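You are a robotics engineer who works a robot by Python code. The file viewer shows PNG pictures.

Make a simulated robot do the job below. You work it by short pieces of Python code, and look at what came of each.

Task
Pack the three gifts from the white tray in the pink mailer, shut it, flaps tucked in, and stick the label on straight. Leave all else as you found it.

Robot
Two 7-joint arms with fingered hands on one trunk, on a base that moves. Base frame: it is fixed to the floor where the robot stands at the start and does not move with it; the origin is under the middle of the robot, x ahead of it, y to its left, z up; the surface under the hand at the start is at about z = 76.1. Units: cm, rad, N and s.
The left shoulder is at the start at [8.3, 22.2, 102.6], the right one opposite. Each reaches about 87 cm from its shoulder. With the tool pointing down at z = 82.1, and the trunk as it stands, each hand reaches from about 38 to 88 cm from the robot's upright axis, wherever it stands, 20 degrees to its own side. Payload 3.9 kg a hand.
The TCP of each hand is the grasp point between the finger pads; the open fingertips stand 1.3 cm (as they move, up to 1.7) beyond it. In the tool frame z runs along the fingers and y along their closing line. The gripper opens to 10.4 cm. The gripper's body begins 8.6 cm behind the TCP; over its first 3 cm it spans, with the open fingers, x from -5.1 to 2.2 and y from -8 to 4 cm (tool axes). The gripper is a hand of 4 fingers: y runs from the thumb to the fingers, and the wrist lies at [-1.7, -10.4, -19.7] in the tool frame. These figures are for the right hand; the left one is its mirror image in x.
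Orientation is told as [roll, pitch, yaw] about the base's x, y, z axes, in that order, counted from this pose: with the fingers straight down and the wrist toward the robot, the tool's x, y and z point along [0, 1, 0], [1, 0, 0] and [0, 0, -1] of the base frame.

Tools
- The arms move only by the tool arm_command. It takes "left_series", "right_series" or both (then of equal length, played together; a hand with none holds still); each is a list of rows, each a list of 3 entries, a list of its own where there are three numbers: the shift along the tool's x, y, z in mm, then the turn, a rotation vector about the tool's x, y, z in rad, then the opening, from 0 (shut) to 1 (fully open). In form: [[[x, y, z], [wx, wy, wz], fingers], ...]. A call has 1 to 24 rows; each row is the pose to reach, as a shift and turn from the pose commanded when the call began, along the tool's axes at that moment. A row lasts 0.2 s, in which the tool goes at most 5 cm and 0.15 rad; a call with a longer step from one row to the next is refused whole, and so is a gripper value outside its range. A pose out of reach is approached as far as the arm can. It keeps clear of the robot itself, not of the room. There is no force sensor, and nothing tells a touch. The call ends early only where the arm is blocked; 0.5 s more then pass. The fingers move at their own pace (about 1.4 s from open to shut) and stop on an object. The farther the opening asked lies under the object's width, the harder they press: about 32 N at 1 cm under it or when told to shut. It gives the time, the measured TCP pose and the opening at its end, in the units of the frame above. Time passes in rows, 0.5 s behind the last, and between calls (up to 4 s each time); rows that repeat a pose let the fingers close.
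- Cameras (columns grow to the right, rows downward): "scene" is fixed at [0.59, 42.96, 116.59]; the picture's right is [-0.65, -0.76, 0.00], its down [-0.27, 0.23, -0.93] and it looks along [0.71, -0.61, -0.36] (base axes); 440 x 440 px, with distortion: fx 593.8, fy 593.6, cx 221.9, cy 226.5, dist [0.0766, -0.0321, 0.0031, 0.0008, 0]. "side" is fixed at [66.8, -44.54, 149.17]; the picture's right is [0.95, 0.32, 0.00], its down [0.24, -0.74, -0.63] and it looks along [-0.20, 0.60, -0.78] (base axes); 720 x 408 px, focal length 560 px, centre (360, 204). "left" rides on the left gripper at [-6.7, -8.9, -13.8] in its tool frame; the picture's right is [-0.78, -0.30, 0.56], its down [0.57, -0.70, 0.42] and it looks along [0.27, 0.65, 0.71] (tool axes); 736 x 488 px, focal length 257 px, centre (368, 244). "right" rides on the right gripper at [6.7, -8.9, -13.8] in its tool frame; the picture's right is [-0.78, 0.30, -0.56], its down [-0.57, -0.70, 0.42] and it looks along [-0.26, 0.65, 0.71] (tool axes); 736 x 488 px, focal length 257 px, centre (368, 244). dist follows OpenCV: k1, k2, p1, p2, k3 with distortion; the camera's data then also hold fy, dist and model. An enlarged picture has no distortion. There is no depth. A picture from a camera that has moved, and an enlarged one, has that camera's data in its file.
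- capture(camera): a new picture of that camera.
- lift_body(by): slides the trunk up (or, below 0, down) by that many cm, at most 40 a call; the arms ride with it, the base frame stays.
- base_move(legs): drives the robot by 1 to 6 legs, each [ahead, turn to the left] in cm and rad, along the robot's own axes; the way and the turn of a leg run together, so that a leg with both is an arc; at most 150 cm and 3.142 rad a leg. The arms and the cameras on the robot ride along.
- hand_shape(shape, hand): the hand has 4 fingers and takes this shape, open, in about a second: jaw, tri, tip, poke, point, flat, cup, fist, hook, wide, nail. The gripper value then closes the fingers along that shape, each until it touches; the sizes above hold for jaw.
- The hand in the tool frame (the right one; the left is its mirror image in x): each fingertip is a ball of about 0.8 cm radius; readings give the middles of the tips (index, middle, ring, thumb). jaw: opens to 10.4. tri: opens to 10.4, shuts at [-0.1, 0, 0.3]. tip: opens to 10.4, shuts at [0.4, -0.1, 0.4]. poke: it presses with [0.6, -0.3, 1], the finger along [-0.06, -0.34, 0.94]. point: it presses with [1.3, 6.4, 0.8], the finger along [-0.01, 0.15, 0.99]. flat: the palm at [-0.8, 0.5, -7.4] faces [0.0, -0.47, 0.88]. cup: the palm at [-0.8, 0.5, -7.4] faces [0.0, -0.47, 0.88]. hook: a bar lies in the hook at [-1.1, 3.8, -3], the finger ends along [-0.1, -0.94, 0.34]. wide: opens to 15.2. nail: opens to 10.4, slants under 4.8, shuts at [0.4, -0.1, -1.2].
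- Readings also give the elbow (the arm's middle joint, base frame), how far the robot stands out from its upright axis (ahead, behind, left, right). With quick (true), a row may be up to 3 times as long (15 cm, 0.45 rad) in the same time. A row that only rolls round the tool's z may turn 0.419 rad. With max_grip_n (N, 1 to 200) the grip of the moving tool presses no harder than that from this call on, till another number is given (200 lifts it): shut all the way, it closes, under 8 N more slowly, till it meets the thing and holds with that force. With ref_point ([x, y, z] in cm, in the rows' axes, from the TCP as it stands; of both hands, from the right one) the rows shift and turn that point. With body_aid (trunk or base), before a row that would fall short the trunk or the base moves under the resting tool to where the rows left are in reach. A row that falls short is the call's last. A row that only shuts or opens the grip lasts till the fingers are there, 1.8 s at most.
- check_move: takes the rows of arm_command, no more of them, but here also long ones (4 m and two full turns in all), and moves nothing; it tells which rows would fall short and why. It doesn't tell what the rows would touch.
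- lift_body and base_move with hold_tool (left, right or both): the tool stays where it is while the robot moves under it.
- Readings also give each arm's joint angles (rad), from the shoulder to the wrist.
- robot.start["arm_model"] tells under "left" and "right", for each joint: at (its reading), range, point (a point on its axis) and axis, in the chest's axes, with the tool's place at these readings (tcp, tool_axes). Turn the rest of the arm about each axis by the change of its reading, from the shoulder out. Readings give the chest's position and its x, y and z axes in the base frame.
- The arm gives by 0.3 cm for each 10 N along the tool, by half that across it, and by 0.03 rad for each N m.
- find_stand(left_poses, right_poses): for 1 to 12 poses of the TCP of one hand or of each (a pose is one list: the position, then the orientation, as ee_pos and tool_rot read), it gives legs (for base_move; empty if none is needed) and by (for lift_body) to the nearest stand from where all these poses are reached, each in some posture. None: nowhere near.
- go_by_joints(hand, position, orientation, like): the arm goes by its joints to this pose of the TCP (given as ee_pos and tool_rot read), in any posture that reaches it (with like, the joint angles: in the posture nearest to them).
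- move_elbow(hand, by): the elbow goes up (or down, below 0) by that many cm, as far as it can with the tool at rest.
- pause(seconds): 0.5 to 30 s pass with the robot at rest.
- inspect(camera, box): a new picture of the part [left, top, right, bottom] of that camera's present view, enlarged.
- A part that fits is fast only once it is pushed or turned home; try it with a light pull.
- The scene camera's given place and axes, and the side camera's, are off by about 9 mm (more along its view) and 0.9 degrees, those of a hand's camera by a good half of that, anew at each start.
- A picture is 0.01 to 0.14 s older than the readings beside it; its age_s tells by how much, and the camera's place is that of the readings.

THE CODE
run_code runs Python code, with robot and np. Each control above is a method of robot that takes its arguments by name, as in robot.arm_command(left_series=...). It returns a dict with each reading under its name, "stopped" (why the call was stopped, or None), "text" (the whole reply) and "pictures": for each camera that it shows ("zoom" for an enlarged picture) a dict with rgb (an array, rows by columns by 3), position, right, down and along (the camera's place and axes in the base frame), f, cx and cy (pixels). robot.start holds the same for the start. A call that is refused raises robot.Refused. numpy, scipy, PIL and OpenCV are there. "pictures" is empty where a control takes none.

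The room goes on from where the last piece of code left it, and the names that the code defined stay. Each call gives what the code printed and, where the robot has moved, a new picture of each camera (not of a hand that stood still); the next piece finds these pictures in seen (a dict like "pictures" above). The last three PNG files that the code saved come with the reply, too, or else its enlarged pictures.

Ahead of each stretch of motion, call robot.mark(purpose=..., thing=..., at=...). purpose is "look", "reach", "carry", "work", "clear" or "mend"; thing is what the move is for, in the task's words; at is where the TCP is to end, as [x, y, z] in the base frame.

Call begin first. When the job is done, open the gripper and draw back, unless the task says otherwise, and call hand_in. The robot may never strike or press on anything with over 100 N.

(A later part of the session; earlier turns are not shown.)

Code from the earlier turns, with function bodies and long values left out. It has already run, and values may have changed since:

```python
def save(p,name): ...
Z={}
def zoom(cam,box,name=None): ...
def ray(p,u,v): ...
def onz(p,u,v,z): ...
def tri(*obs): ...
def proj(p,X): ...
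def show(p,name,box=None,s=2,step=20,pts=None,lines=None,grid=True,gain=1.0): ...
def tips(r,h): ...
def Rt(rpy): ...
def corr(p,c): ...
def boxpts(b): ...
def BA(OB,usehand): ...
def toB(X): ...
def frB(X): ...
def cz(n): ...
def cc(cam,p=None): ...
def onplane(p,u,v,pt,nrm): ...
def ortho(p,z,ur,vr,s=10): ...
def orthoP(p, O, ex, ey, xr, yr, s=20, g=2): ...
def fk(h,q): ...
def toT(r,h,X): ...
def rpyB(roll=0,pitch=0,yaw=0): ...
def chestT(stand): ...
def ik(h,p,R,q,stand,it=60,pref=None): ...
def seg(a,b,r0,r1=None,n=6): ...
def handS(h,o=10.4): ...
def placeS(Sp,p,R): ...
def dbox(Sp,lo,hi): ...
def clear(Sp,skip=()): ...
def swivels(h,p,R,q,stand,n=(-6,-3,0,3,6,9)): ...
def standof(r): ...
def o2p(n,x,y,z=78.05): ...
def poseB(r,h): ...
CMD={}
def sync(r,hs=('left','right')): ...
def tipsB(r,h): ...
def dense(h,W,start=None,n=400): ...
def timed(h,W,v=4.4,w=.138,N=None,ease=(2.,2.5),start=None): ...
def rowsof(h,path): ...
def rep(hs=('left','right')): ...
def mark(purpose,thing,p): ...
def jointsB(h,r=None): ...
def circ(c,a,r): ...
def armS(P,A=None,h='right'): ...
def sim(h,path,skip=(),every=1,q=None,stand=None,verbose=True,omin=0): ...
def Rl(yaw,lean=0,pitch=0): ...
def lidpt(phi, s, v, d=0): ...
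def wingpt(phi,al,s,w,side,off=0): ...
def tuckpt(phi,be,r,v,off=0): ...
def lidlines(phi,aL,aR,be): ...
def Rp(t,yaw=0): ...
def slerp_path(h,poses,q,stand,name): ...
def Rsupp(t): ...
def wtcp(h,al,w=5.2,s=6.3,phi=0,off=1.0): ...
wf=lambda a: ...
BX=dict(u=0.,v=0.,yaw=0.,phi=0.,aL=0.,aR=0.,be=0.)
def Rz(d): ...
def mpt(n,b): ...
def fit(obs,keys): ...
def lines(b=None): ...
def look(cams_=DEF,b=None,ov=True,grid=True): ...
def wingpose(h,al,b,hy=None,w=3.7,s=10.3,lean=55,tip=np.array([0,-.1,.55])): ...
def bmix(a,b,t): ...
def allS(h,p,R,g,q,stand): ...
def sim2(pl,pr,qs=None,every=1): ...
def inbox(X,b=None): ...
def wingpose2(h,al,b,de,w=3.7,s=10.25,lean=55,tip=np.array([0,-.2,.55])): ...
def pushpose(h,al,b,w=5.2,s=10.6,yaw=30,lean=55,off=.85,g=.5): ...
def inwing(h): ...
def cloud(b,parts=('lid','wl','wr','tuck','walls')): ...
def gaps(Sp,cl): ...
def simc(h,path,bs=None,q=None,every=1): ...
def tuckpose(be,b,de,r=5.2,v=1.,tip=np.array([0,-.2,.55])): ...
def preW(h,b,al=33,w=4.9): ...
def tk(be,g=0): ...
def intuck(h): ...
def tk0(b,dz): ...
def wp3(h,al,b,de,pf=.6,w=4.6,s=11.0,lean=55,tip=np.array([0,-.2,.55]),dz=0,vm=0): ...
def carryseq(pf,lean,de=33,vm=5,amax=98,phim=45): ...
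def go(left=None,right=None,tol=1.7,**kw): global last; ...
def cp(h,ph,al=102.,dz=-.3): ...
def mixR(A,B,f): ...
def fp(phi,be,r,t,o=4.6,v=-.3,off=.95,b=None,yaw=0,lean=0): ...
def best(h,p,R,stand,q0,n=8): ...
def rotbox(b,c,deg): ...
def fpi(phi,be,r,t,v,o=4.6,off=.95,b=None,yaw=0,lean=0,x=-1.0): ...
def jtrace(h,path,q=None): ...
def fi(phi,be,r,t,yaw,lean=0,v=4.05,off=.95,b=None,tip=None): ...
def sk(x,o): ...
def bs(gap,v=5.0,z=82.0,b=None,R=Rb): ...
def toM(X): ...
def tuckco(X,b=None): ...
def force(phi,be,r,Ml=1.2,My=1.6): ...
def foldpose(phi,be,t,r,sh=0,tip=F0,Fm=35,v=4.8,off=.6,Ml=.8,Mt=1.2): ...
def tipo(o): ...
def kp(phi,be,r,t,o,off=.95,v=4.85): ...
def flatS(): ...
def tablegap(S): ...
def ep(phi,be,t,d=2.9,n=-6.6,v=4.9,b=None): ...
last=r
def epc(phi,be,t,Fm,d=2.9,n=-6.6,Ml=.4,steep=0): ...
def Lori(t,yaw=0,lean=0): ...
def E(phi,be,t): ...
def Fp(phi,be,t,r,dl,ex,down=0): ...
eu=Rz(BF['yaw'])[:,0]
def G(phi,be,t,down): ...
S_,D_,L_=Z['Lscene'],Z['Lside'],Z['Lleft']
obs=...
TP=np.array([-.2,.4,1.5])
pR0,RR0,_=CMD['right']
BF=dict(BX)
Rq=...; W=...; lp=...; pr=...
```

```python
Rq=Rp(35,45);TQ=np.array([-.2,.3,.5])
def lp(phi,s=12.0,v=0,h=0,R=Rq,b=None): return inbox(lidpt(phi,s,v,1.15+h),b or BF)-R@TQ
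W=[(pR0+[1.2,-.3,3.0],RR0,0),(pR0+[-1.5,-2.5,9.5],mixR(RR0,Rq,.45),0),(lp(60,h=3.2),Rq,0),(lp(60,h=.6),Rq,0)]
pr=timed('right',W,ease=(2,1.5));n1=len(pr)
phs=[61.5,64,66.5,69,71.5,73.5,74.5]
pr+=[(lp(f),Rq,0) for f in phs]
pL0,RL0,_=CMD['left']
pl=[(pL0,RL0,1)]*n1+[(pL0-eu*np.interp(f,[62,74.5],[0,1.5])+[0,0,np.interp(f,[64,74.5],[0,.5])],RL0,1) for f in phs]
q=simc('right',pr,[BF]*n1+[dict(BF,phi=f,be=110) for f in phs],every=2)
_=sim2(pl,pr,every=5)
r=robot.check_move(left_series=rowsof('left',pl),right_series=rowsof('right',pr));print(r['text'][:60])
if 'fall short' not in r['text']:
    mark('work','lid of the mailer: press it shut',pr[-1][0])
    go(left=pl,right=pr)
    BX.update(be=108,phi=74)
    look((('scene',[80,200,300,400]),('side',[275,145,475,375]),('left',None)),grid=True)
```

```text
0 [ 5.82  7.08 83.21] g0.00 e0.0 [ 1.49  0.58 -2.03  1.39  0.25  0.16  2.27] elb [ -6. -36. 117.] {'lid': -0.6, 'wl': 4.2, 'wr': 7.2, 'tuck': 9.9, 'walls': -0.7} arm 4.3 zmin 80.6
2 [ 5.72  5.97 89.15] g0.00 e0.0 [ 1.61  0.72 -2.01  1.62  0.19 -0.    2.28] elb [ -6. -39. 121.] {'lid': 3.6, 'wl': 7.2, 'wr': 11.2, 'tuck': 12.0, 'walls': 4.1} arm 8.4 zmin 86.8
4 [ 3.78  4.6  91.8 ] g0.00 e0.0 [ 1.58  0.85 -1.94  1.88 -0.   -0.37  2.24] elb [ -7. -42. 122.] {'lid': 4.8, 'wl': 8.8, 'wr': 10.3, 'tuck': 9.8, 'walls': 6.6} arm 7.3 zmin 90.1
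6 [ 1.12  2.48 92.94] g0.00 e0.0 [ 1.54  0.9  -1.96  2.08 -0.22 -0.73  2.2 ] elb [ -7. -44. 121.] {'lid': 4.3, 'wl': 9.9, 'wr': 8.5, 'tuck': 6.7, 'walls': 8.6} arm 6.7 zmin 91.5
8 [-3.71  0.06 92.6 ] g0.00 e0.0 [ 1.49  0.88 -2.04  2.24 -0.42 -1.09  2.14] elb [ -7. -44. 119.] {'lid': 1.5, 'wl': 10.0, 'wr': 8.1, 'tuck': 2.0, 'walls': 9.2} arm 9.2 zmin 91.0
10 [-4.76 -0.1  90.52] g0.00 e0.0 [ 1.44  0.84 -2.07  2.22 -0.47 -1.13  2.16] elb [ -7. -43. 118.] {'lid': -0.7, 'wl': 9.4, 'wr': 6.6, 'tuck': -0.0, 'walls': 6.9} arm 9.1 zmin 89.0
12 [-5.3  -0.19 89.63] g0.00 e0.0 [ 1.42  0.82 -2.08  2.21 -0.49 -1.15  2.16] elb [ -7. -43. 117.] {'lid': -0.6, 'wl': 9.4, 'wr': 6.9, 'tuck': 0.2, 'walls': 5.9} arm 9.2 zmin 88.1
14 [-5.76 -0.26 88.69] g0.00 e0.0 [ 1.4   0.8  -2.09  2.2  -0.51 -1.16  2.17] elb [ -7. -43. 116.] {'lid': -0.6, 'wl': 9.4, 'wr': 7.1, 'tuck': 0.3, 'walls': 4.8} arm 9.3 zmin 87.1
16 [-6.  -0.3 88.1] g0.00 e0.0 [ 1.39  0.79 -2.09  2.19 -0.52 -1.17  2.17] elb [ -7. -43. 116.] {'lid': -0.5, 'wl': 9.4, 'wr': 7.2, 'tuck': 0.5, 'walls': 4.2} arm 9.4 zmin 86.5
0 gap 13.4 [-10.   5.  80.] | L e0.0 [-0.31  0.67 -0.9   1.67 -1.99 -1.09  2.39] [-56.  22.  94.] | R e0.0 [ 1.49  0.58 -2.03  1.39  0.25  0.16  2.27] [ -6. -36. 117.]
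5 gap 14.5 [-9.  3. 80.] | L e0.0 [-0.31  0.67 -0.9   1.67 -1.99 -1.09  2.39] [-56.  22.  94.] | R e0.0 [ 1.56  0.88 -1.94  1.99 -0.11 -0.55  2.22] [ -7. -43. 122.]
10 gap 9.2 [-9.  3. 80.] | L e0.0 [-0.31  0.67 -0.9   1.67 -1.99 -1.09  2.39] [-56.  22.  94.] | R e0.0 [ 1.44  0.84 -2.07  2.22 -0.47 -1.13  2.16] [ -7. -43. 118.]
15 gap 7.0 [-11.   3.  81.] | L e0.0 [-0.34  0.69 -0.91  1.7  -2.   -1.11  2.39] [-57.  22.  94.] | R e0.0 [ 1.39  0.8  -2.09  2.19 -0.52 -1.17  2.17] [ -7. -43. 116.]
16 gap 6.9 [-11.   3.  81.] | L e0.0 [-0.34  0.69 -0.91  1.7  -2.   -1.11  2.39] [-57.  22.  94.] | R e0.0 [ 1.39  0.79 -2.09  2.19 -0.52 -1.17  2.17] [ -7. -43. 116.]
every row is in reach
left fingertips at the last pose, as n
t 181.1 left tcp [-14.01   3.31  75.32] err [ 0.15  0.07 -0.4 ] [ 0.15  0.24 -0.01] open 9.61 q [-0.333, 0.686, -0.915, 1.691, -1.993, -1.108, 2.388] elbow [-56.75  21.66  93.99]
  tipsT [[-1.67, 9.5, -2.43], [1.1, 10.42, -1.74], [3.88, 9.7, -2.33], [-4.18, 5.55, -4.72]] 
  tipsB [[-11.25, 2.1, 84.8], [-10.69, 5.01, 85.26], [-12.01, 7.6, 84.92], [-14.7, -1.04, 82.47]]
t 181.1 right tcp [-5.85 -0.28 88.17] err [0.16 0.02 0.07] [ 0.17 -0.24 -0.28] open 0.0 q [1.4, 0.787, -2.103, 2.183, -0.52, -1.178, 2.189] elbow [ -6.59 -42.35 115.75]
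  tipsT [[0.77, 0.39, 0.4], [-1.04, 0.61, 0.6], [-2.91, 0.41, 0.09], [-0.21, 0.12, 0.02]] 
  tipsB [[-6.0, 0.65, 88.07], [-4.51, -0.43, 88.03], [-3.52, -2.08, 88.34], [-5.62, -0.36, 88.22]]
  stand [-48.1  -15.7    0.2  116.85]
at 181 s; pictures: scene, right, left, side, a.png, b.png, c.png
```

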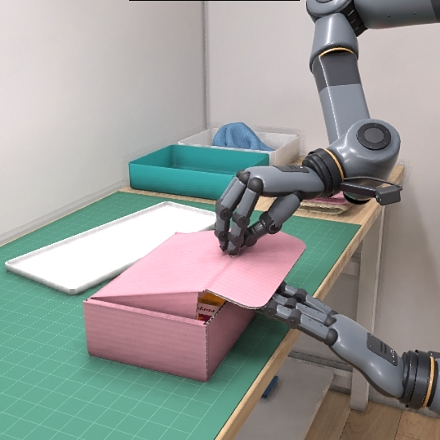

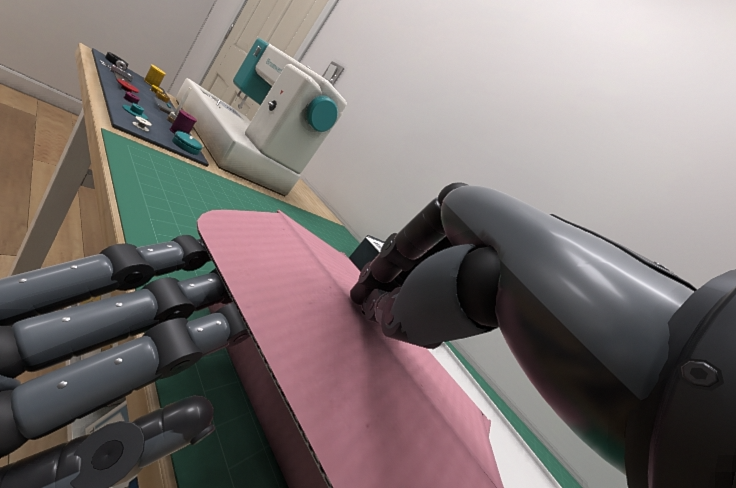

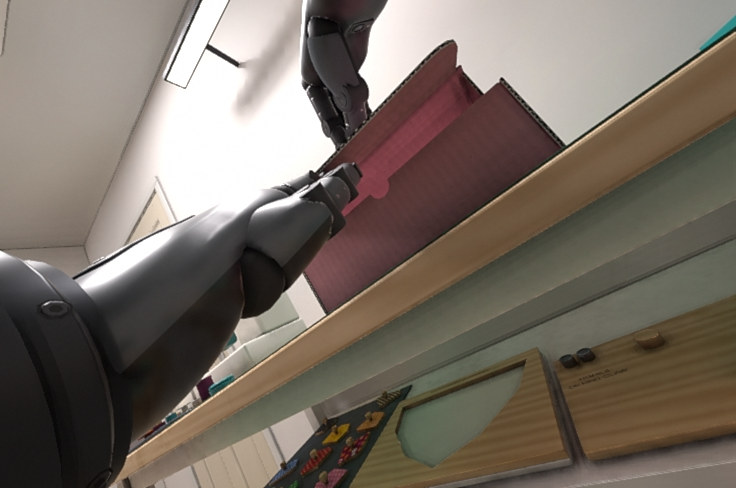

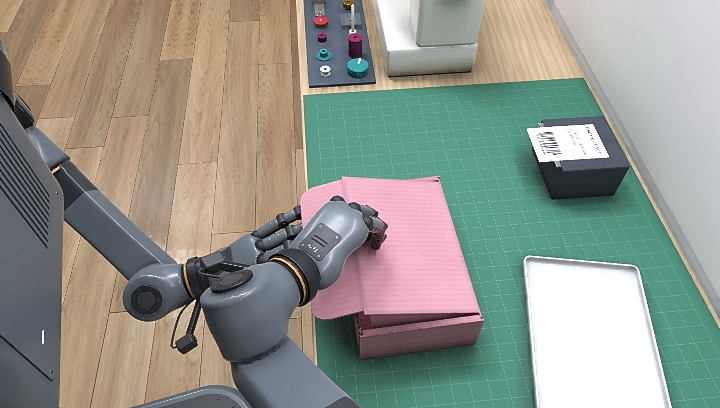

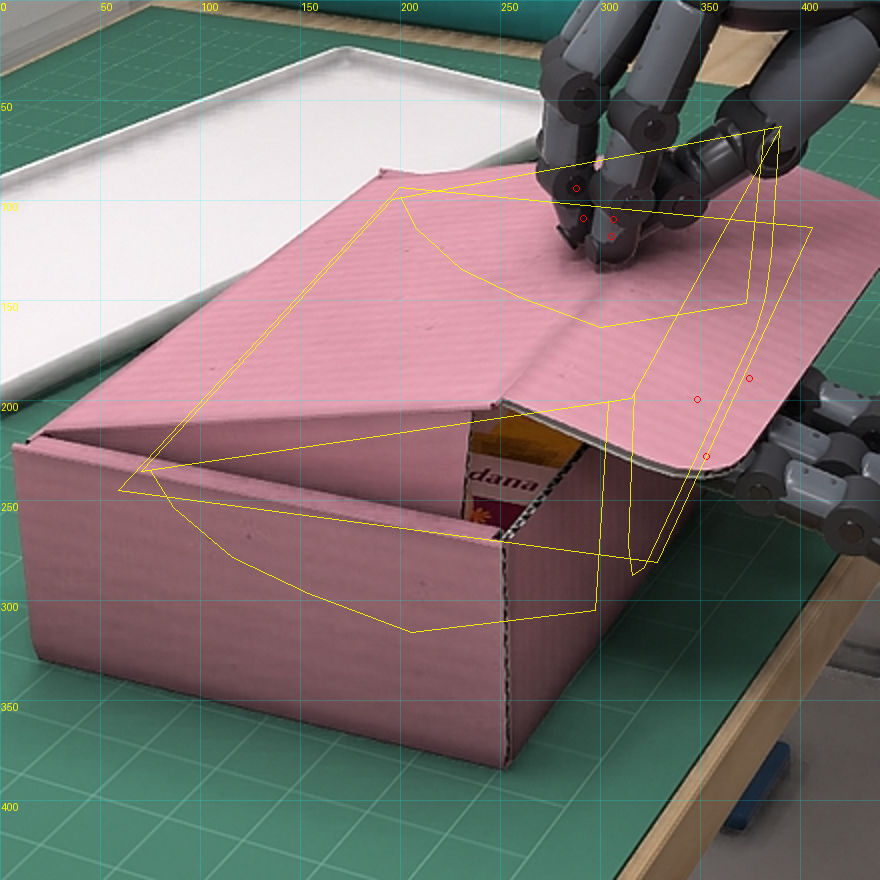

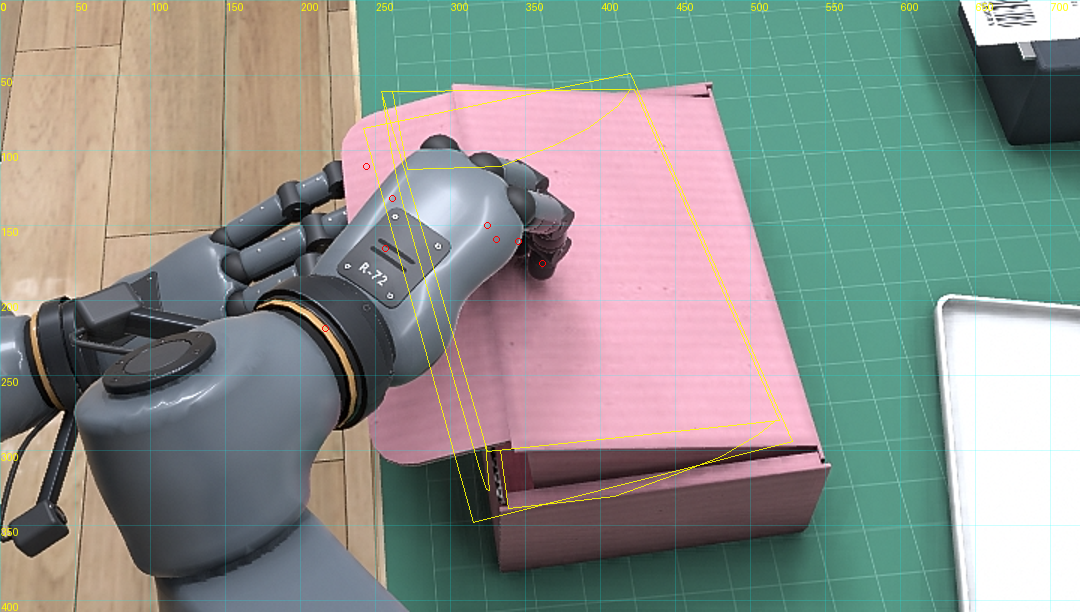

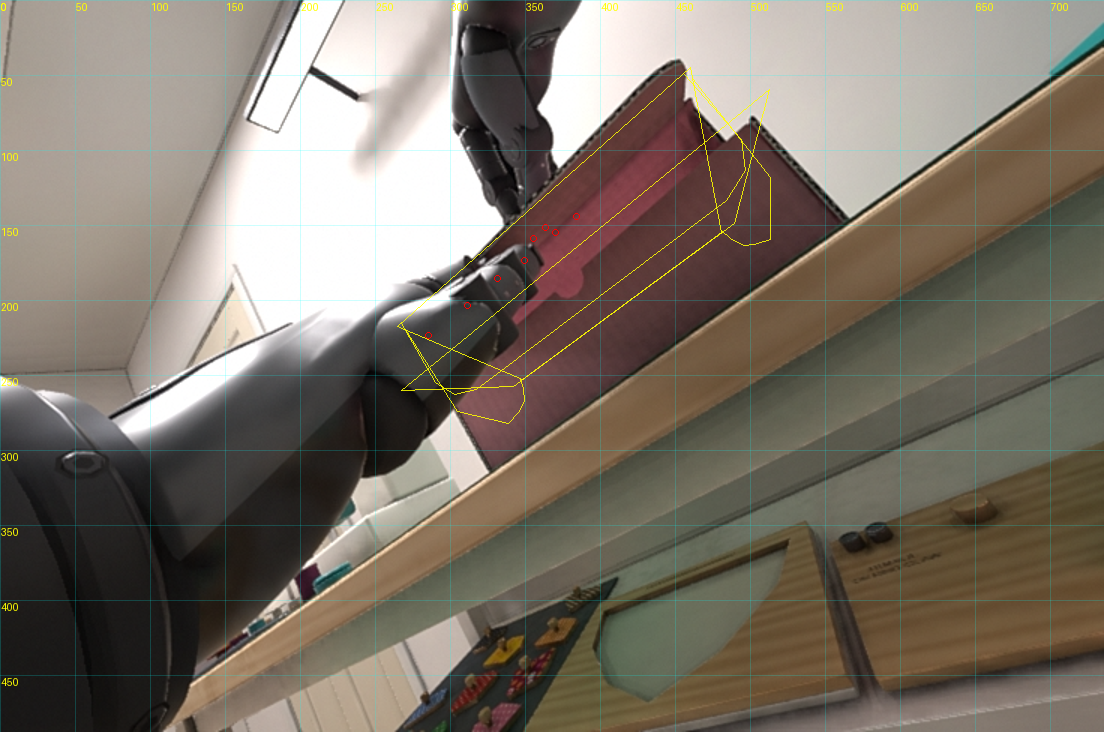

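```python
S_,D_,L_=Z['Lscene'],Z['Lside'],Z['Lleft']
obs=[(S_,'BLt',6,222),(S_,'BLb',19,329),(S_,'FLt',253,272),(S_,'FLb',253,384),(S_,'BRt',191,84),(S_,'CL',248,202),(D_,'BLt',474,55),(D_,'CL',302,56),(D_,'CR',341,299),(D_,'FRt',327,343),(D_,'FRb',332,381),(D_,'BRt',554,310),(D_,'BRb',538,352),(L_,'FRt',501,78),(D_,'TR',246,289)]
BX.update(u=1,v=0,yaw=2,phi=78,be=25)
fit(obs,['u','v','yaw','phi','be'])
intuck('left');print(toM(tipsB(last,'left')),toM(tipsB(last,'right')))
look((('scene',[70,190,330,400]),('side',[275,145,495,375]),('right',[120,180,420,380])),grid=False)
```

```text
{'u': 0.71, 'v': 0.26, 'yaw': 2.38, 'phi': 76.71, 'aL': 92, 'aR': 92, 'be': 29.29, 'pitch': 0} res [ 0.09  0.08 -0.09 -0.02 -0.11  0.06  0.    0.09  0.08  0.11 -0.18  0.08 -0.11 -0.08 -0.01  0.01  0.06 -0.07  0.37 -0.3   0.02  0.02 -0.18 -0.03 -0.2   0.11
  0.41 -0.13 -0.01  0.01]
left r,v,n [[5.16, 2.34, -0.91], [4.37, 5.22, -0.66], [5.64, 7.87, -0.65], [9.24, -0.66, -2.17]] normal in tool [ 0.03  0.71 -0.71]
[[-11.88   2.34  84.8 ]
 [-11.19   5.22  85.26]
 [-12.41   7.87  84.92]
 [-15.45  -0.66  82.47]] [[-6.69  0.67 88.07]
 [-5.25 -0.47 88.03]
 [-4.33 -2.16 88.34]
 [-6.35 -0.35 88.22]]
at 181 s; pictures: a.png, b.png, c.png
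```

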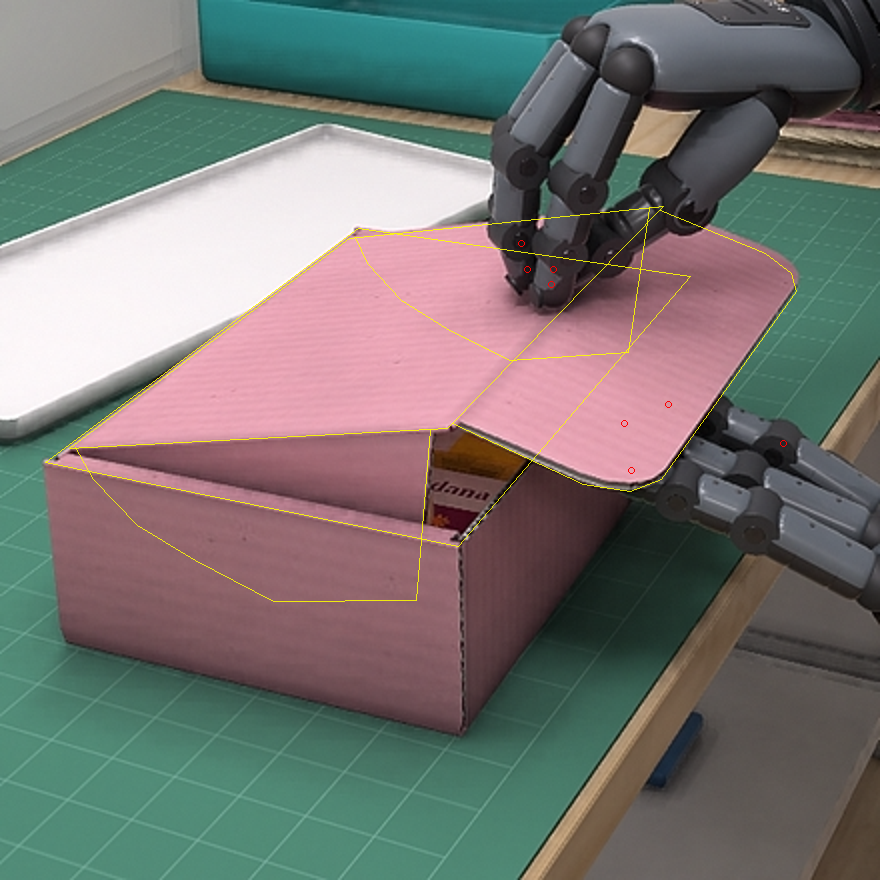

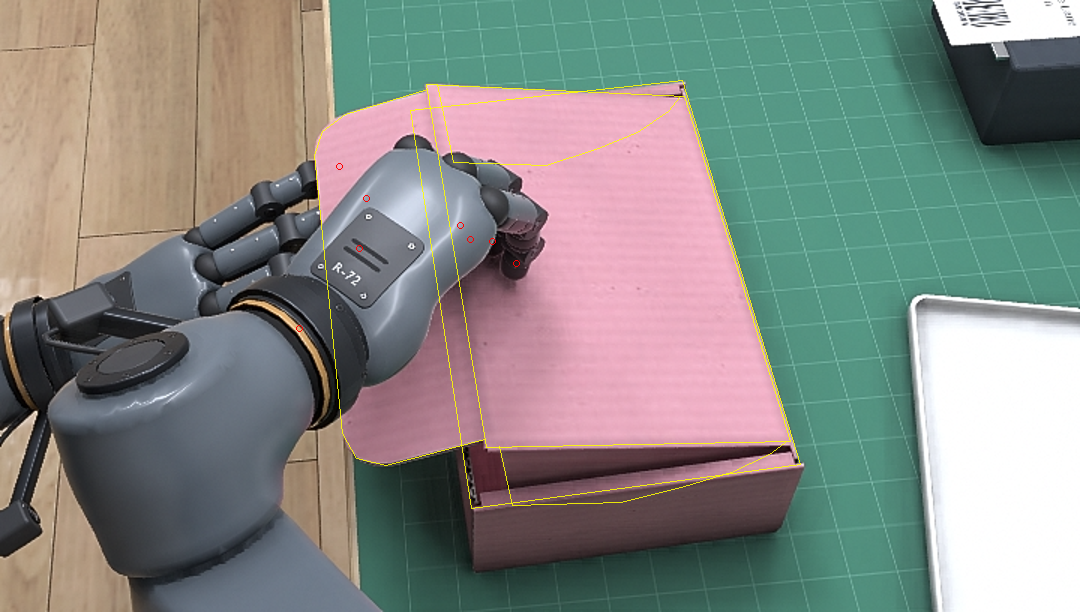

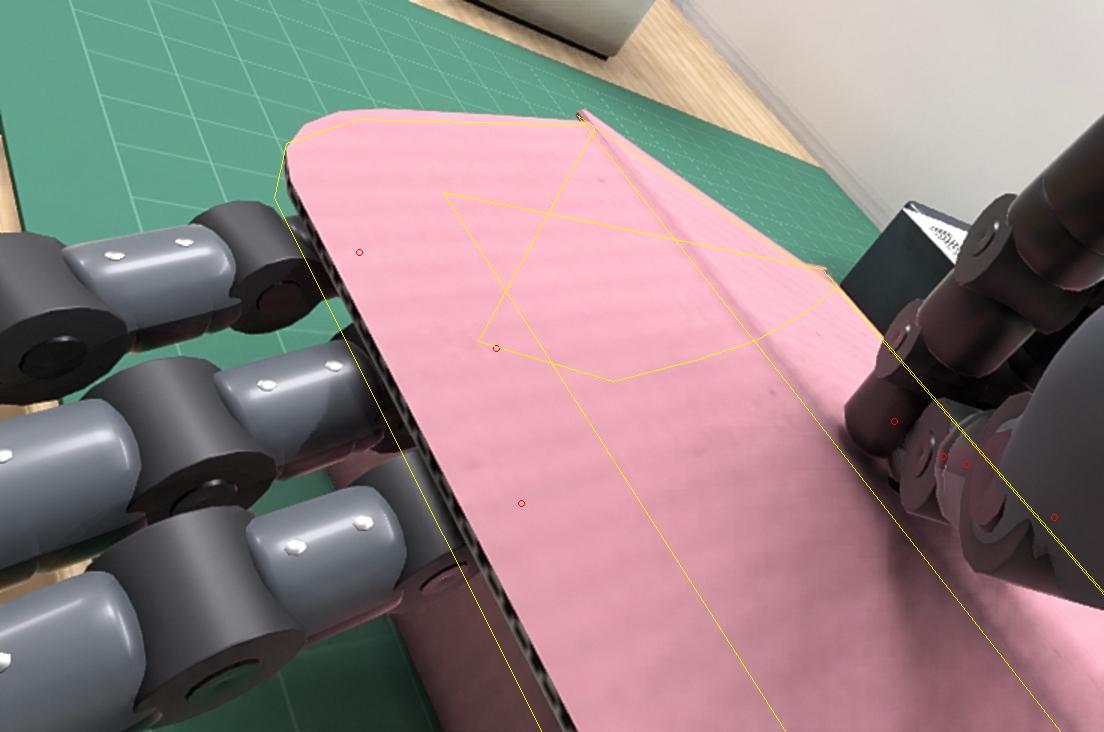

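```python
BX['be']=25.5;BF=dict(BX);eu=Rz(BF['yaw'])[:,0];ev=Rz(BF['yaw'])[:,1]
IR=np.array([.75,.2,.55])          # right index ball centre
pR0=CMD['right'][0].copy();eR=np.array([.15,.05,-.05])
def rp(X): return inbox(X,BF)-Rq@IR-eR
hp=np.array([6.9,4.0,83.55+.3+.15+1.0])
W=[(pR0+[1.0,.2,2.2],Rq,0),(rp(hp)+[-3,-.7,4.2],Rq,0),(rp(hp)+[0,0,1.2],Rq,0)]
pr=timed('right',W,ease=(1.5,1.5));pr+=[(rp(hp)+[0,0,.2],Rq,0),(rp(hp)+[0,0,-.35],Rq,0),(rp(hp)+[0,0,-.5],Rq,0)];n1=len(pr)
pL0,RL0,_=CMD['left']
c0=tuckpt(76.7,25.5,4.6,5)
Wl=[(pL0+Rz(BF['yaw'])@(tuckpt(f,b,4.6,5)-c0),RL0,1) for f,b in ((70,33),(63,35),(55.5,36))]
pl=[(pL0,RL0,1)]*n1+timed('left',Wl,v=1.6)
pr+=pr[-1:]*(len(pl)-n1)
q=simc('right',pr[:n1],[dict(BF,phi=72,be=35)]*n1,every=2);simc('right',pr[-1:],[dict(BF,phi=53,be=35)],q=q)
_=sim2(pl,pr,every=5)
r=robot.check_move(left_series=rowsof('left',pl),right_series=rowsof('right',pr));print(r['text'][:60])
```

```text
0 [-5.67 -0.25 89.26] g0.00 e0.0 [ 1.43  0.81 -2.09  2.21 -0.49 -1.16  2.18] elb [ -7. -43. 117.] {'lid': -0.8, 'wl': 9.5, 'wr': 7.9, 'tuck': -0.7, 'walls': 4.2} arm 8.6 zmin 87.7
2 [ 0.64  1.72 90.04] g0.00 e0.0 [ 1.47  0.81 -2.04  2.05 -0.44 -0.98  2.22] elb [ -7. -42. 118.] {'lid': 1.9, 'wl': 8.5, 'wr': 6.8, 'tuck': 4.1, 'walls': 7.9} arm 6.0 zmin 88.5
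4 [ 6.79  3.48 87.57] g0.00 e0.0 [ 1.43  0.74 -2.    1.78 -0.49 -0.81  2.31] elb [ -6. -40. 117.] {'lid': 1.5, 'wl': 7.0, 'wr': 4.2, 'tuck': 3.9, 'walls': 3.0} arm 2.4 zmin 86.0
6 [ 7.48  3.62 85.59] g0.00 e0.0 [ 1.4   0.7  -2.    1.71 -0.53 -0.79  2.34] elb [ -6. -40. 115.] {'lid': -0.2, 'wl': 6.3, 'wr': 2.3, 'tuck': 1.8, 'walls': 0.9} arm 1.3 zmin 84.0
8 [ 7.48  3.62 84.89] g0.00 e0.0 [ 1.38  0.69 -2.    1.69 -0.55 -0.79  2.35] elb [ -6. -40. 115.] {'lid': -0.8, 'wl': 6.2, 'wr': 1.6, 'tuck': 1.2, 'walls': 0.5} arm 0.8 zmin 83.3
0 [ 7.48  3.62 84.89] g0.00 e0.0 [ 1.38  0.69 -2.    1.69 -0.55 -0.79  2.35] elb [ -6. -40. 115.] {'lid': -3.3, 'wl': 6.1, 'wr': -2.4, 'tuck': -3.3, 'walls': 0.5} arm -2.4 zmin 83.3
0 gap 7.9 [-11.   3.  81.] | L e0.0 [-0.34  0.69 -0.91  1.7  -1.99 -1.11  2.38] [-57.  22.  94.] | R e0.0 [ 1.43  0.81 -2.09  2.21 -0.49 -1.16  2.18] [ -7. -43. 117.]
5 gap 10.4 [-12.   2.  81.] | L e0.0 [-0.34  0.69 -0.91  1.7  -1.99 -1.11  2.38] [-57.  22.  94.] | R e0.0 [ 1.42  0.72 -2.    1.73 -0.51 -0.79  2.33] [ -6. -40. 116.]
10 gap 7.7 [-12.   2.  82.] | L e0.0 [-0.35  0.7  -0.9   1.75 -1.98 -1.09  2.35] [-57.  22.  94.] | R e0.0 [ 1.38  0.69 -2.    1.69 -0.55 -0.79  2.35] [ -6. -40. 115.]
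15 gap 3.7 [-10.   2.  87.] | L e0.0 [-0.36  0.73 -0.86  1.91 -1.9  -1.01  2.24] [-57.  23.  95.] | R e0.0 [ 1.38  0.69 -2.    1.69 -0.55 -0.79  2.35] [ -6. -40. 115.]
every row is in reach
left fingertips at the last pose, as n
at 181 s; pictures: scene, side
```

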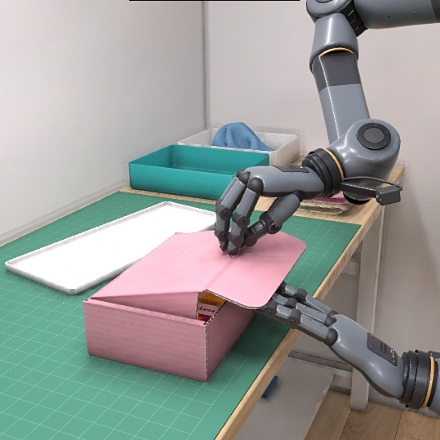

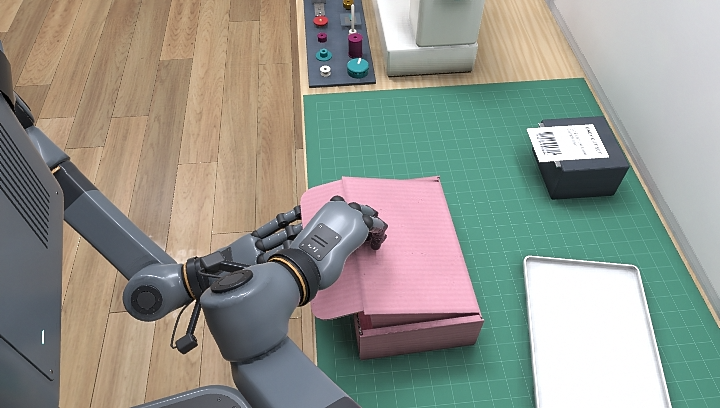

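```python
cl=cloud(dict(BF,phi=52,be=35));qR=np.array(last['right_joint angles'])
def s6(phi,s=6.,v=4.5,h=0): return lidpt(phi,s,v,1.1+h)
for yw,ln,t in ((45,0,10),(45,10,10),(45,20,5),(45,20,15),(60,10,20),(75,0,30),(75,10,25),(90,0,35),(60,20,20),(40,30,0)):
    R=Rl(yw,ln,-t);out=[];q=qR
    for X,c in ((hp,cl),(s6(55),cloud(dict(BF,phi=55,be=60))),(s6(90),cloud(dict(BF,phi=90,be=90)))):
        p=inbox(X,BF)-R@IR
        for f in (.33,.66,1): q,e,P,Sa,Sh=allS('right',pR0+(p-pR0)*f,mixR(Rq,R,f),0,qR if f<.5 else q,standof(last))
        far=Sh[np.linalg.norm(Sh[:,:3]-p,axis=1)>4.5]
        out.append('e%.0f g%.1f a%.1f'%(e,min(gaps(far,c).values()),min(gaps(Sa,c).values())))
    print(yw,ln,t,out,q,P[3].round(0))
```

```text
45 0 10 ['e0 g1.7 a1.6', 'e0 g2.5 a5.1', 'e0 g3.0 a10.6'] [ 1.67  0.63 -2.07  1.88  0.27 -0.67  1.94] [ -6. -36. 122.]
45 10 10 ['e0 g2.0 a2.7', 'e0 g2.7 a4.4', 'e0 g2.4 a9.9'] [ 1.62  0.69 -2.07  1.82  0.11 -0.46  2.11] [ -6. -38. 122.]
45 20 5 ['e0 g2.5 a5.1', 'e0 g3.2 a5.7', 'e0 g1.4 a9.8'] [ 1.61  0.71 -2.08  1.73  0.09 -0.2   2.24] [ -6. -38. 121.]
45 20 15 ['e0 g1.7 a4.0', 'e0 g2.4 a4.2', 'e0 g1.8 a7.7'] [ 1.43  0.78 -1.94  1.72 -0.34 -0.28  2.42] [ -7. -42. 117.]
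60 10 20 ['e0 g1.2 a5.2', 'e0 g2.5 a5.6', 'e0 g2.7 a8.1'] [ 1.38  0.79 -1.87  1.64 -0.65 -0.15  2.41] [ -7. -42. 116.]
75 0 30 ['e0 g-1.6 a4.2', 'e0 g1.8 a5.3', 'e0 g3.1 a6.2'] [ 0.79  0.73 -1.17  1.54 -1.31  0.22  2.3 ] [-13. -46. 103.]
75 10 25 ['e0 g1.6 a6.0', 'e0 g2.8 a6.9', 'e0 g2.8 a6.3'] [ 0.81  0.67 -1.12  1.42 -1.14  0.44  2.24] [-12. -44. 102.]
90 0 35 ['e14 g-0.4 a1.7', 'e0 g0.6 a4.9', 'e12 g2.7 a6.5'] [ 1.37  0.74 -1.89  1.61 -1.42 -0.34  2.88] [ -7. -41. 115.]
60 20 20 ['e0 g2.0 a6.0', 'e0 g2.7 a6.6', 'e0 g1.9 a7.0'] [ 1.03  0.77 -1.43  1.49 -0.96  0.21  2.52] [ -9. -45. 108.]
40 30 0 ['e0 g2.5 a5.6', 'e0 g3.0 a6.0', 'e0 g0.4 a9.1'] [ 1.56  0.73 -2.05  1.68  0.1  -0.08  2.36] [ -6. -39. 120.]
at 181 s; pictures: none, as the robot has not moved
```

```python
Rq2=Rl(30,10,-3)
TR_=np.array([[.75,.2,.55],[-1.05,.4,.65],[-2.95,.25,.2]])
def onlid(phi,s,v,R,b=None,h=0):
    # TCP such that the middle finger's ball is over (s,v) and the first fingertip just touches the lid
    b=b or BF;n=inbox(lidpt(phi,0,0,1),b)-inbox(lidpt(phi,0,0,0),b);O=inbox(lidpt(phi,0,0,.15),b)
    p=inbox(lidpt(phi,s,v,1.15),b)-R@TR_[1];d=(p+TR_@R.T-O)@n
    return p+n*(1.0+h-d.min())-eR
p72=onlid(72,1.0,3.5,Rq2);p55=onlid(55,1.0,3.5,Rq2);print(p72,p55,toM(p72+eR+TR_@Rq2.T))
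W=[(pR0+[1.0,.2,2.3],mixR(Rq,Rq2,.1),0),(p72+[-3.5,-.9,4.2],mixR(Rq,Rq2,.85),0),(p72+[0,0,1.2],Rq2,0)]
pr=timed('right',W,ease=(1.5,1.5));pr+=[(p72+[0,0,.2],Rq2,0),(p72+[0,0,-.35],Rq2,0),(p72+[0,0,-.5],Rq2,0)];n1=len(pr)
pl=[(pL0,RL0,1)]*n1+timed('left',Wl,v=1.6);m=len(pl)-n1
pr+=[(p72+(p55-p72)*(c[0][2]-pL0[2])/(pl[-1][0][2]-pL0[2])+[0,0,-.5],Rq2,0) for c in pl[n1:]]
q=simc('right',pr[:n1],[dict(BF,phi=72,be=35)]*n1,every=3);simc('right',pr[-1:],[dict(BF,phi=52,be=35)],q=q)
_=sim2(pl,pr,every=8)
r=robot.check_move(left_series=rowsof('left',pl),right_series=rowsof('right',pr));print(r['text'][:60])
```

```text
[ 6.84  4.58 85.8 ] [ 7.42  4.61 86.12] [[ 6.26  4.95 85.35]
 [ 7.27  3.5  84.95]
 [ 8.04  1.7  85.06]]
0 [-5.61 -0.24 89.34] g0.00 e0.0 [ 1.43  0.82 -2.09  2.22 -0.46 -1.15  2.17] elb [ -7. -43. 117.] {'lid': -0.7, 'wl': 9.5, 'wr': 8.0, 'tuck': -0.7, 'walls': 4.3} arm 8.8 zmin 87.8
3 [ 0.3   2.39 90.24] g0.00 e0.0 [ 1.61  0.79 -1.96  2.11  0.18 -0.87  2.07] elb [ -7. -40. 122.] {'lid': 2.2, 'wl': 7.9, 'wr': 11.0, 'tuck': 4.8, 'walls': 7.8} arm 10.0 zmin 88.9
6 [ 6.84  4.58 87.  ] g0.00 e0.0 [ 1.68  0.63 -1.99  1.78  0.64 -0.62  1.9 ] elb [ -6. -35. 123.] {'lid': 1.3, 'wl': 5.7, 'wr': 12.4, 'tuck': 10.4, 'walls': 2.1} arm 9.0 zmin 85.7
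9 [ 6.84  4.58 85.3 ] g0.00 e0.0 [ 1.64  0.61 -1.99  1.75  0.6  -0.62  1.91] elb [ -6. -35. 122.] {'lid': -0.4, 'wl': 5.2, 'wr': 11.4, 'tuck': 9.5, 'walls': 0.4} arm 7.3 zmin 84.0
0 [ 7.42  4.61 85.62] g0.00 e0.0 [ 1.65  0.61 -1.99  1.74  0.62 -0.61  1.9 ] elb [ -6. -35. 122.] {'lid': -0.7, 'wl': 5.2, 'wr': 7.6, 'tuck': 4.8, 'walls': 0.7} arm 2.7 zmin 84.3
0 gap 8.0 [-11.   3.  81.] | L e0.0 [-0.34  0.69 -0.91  1.7  -1.99 -1.11  2.38] [-57.  22.  94.] | R e0.0 [ 1.43  0.82 -2.09  2.22 -0.46 -1.15  2.17] [ -7. -43. 117.]
8 gap 15.7 [-11.   3.  81.] | L e0.0 [-0.34  0.69 -0.91  1.7  -1.99 -1.11  2.38] [-57.  22.  94.] | R e0.0 [ 1.64  0.62 -1.99  1.75  0.6  -0.62  1.91] [ -6. -35. 122.]
16 gap 11.4 [-9.  3. 87.] | L e0.0 [-0.36  0.73 -0.86  1.91 -1.9  -1.01  2.24] [-57.  23.  95.] | R e0.0 [ 1.65  0.61 -1.99  1.74  0.62 -0.61  1.9 ] [ -6. -35. 122.]
every row is in reach
left fingertips at the last pose, as n
at 181 s; pictures: scene, side
```

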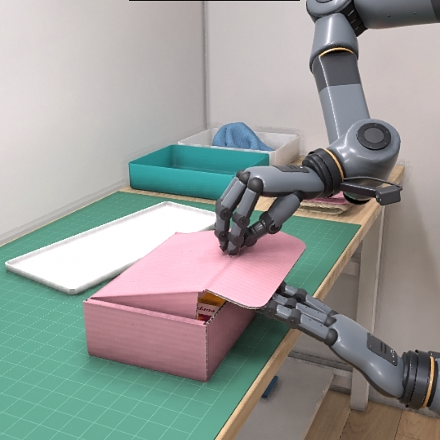

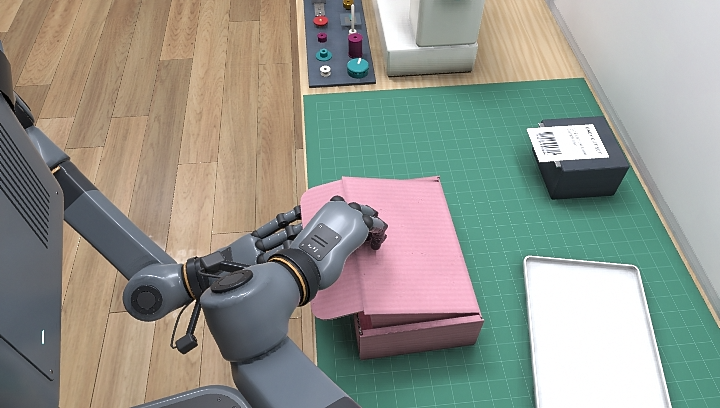

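```python
mark('mend','pink mailer: pin it at the hinge',pr[n1-1][0])
go(right=pr[:n1]);rep(['left'])
BX.update(phi=73,be=35)
look((('scene',[60,190,330,400]),('side',[275,145,495,375]),('right',None)),grid=True)
```

```text
t 183.6 right tcp [ 7.13  4.58 85.61] err [ 0.29 -0.    0.31] [ 0.15 -0.09 -0.03] open 0.0 q [1.642, 0.609, -1.993, 1.738, 0.599, -0.611, 1.916] elbow [ -6.14 -35.15 121.84]
  tipsT [[0.68, 0.24, 0.27], [-1.08, 0.69, 0.58], [-2.91, 0.41, 0.09], [-0.27, 0.23, -0.02]] 
  tipsB [[6.99, 5.32, 85.48], [8.24, 4.11, 84.89], [8.94, 2.33, 85.04], [7.47, 4.46, 85.6]]
  stand [-48.12 -15.7    0.2  117.15]
t 183.6 left tcp [-14.06   3.31  75.37] err [ 0.1   0.07 -0.35] [ 0.24  0.02 -0.02] open 9.61 q [-0.346, 0.672, -0.899, 1.681, -2.016, -1.1, 2.402] elbow [-56.59  21.34  93.94]
  tipsT [[-1.67, 9.5, -2.43], [1.11, 10.84, -2.07], [3.88, 9.7, -2.33], [-4.18, 5.55, -4.72]] 
  tipsB [[-11.33, 2.08, 84.86], [-10.85, 4.98, 85.86], [-12.09, 7.58, 84.98], [-14.77, -1.06, 82.51]]
  stand [-48.12 -15.7    0.2  117.15]
at 184 s; pictures: scene, right, side, a.png, b.png, c.png
```

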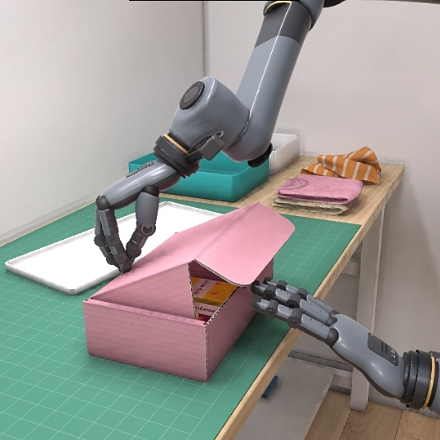

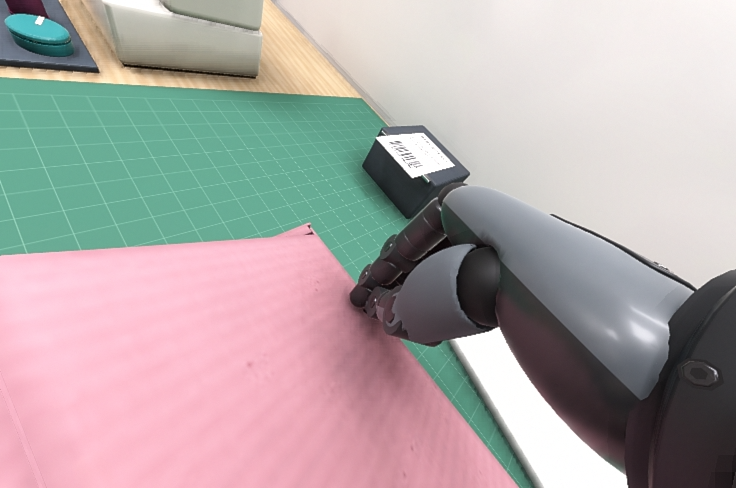

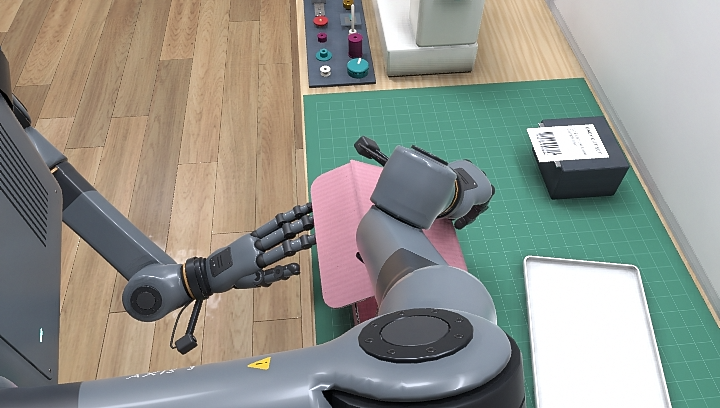

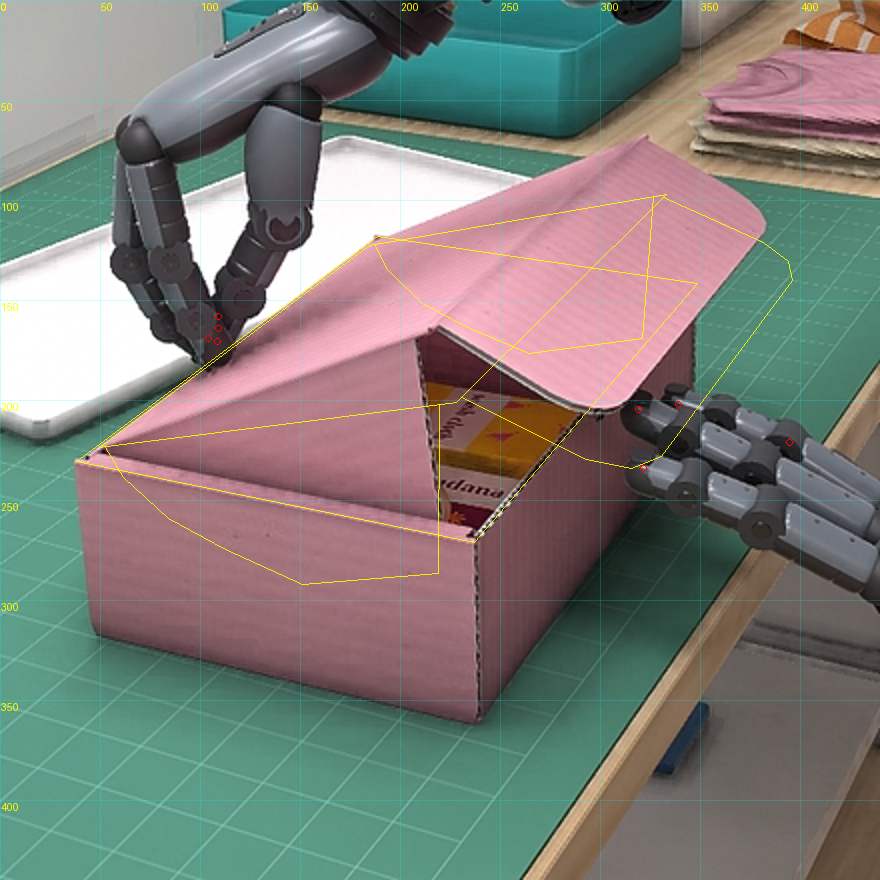

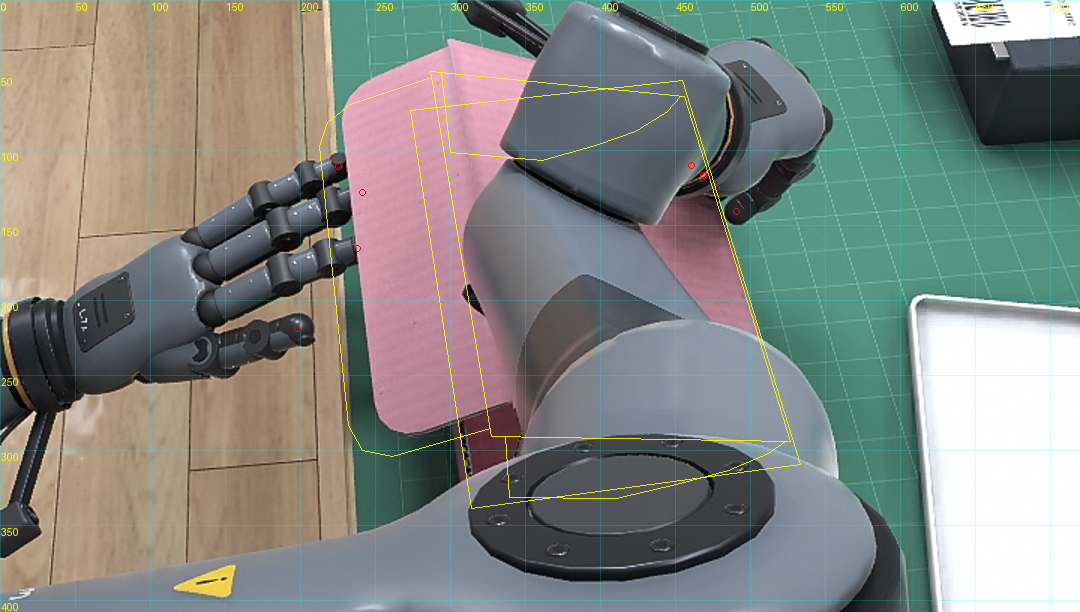

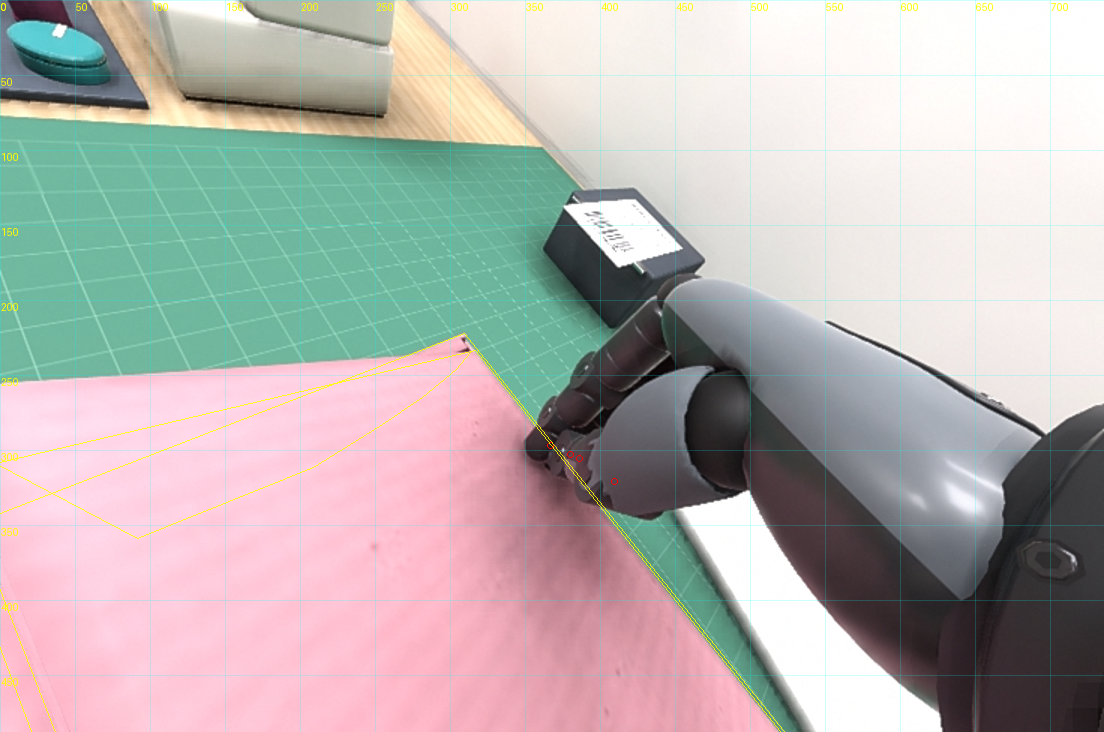

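```python
S_,D_,L_=Z['Lscene'],Z['Lside'],Z['Lright']
obs=[(S_,'BLt',37,231),(S_,'BLb',49,318),(S_,'FLt',239,271),(S_,'FLb',239,361),(S_,'CL',215,164),(S_,'CR',324,68),(D_,'CL',299,26),(L_,'BLt',309,222),(S_,'TR',383,115),(D_,'TR',251,273)]
BX.update(phi=60,be=55)
fit(obs,['u','v','yaw','phi','be'])
intuck('left');print(toM(tipsB(last,'left')),tuckpt(BX['phi'],BX['be'],6.8,0))
look((('scene',[150,190,330,340]),('left',None)),grid=False)
```

```text
{'u': 0.76, 'v': 0.14, 'yaw': 2.79, 'phi': 62.92, 'aL': 92, 'aR': 92, 'be': 50.64, 'pitch': 0} res [ 0.18 -0.03 -0.1  -0.11 -0.02 -0.04  0.1   0.07  0.02  0.02 -0.16 -0.01 -0.02  0.09  0.03  0.08 -0.09  0.09 -0.07 -0.18]
left r,v,n [[7.88, 2.53, -2.81], [6.91, 5.4, -2.15], [8.27, 8.06, -2.5], [12.1, -0.44, -3.53]] normal in tool [ 0.05  0.61 -0.79]
[[-11.98   2.53  84.86]
 [-11.36   5.4   85.86]
 [-12.47   8.06  84.98]
 [-15.57  -0.44  82.51]] [-12.12   0.    87.87]
at 184 s; pictures: a.png, b.png
```

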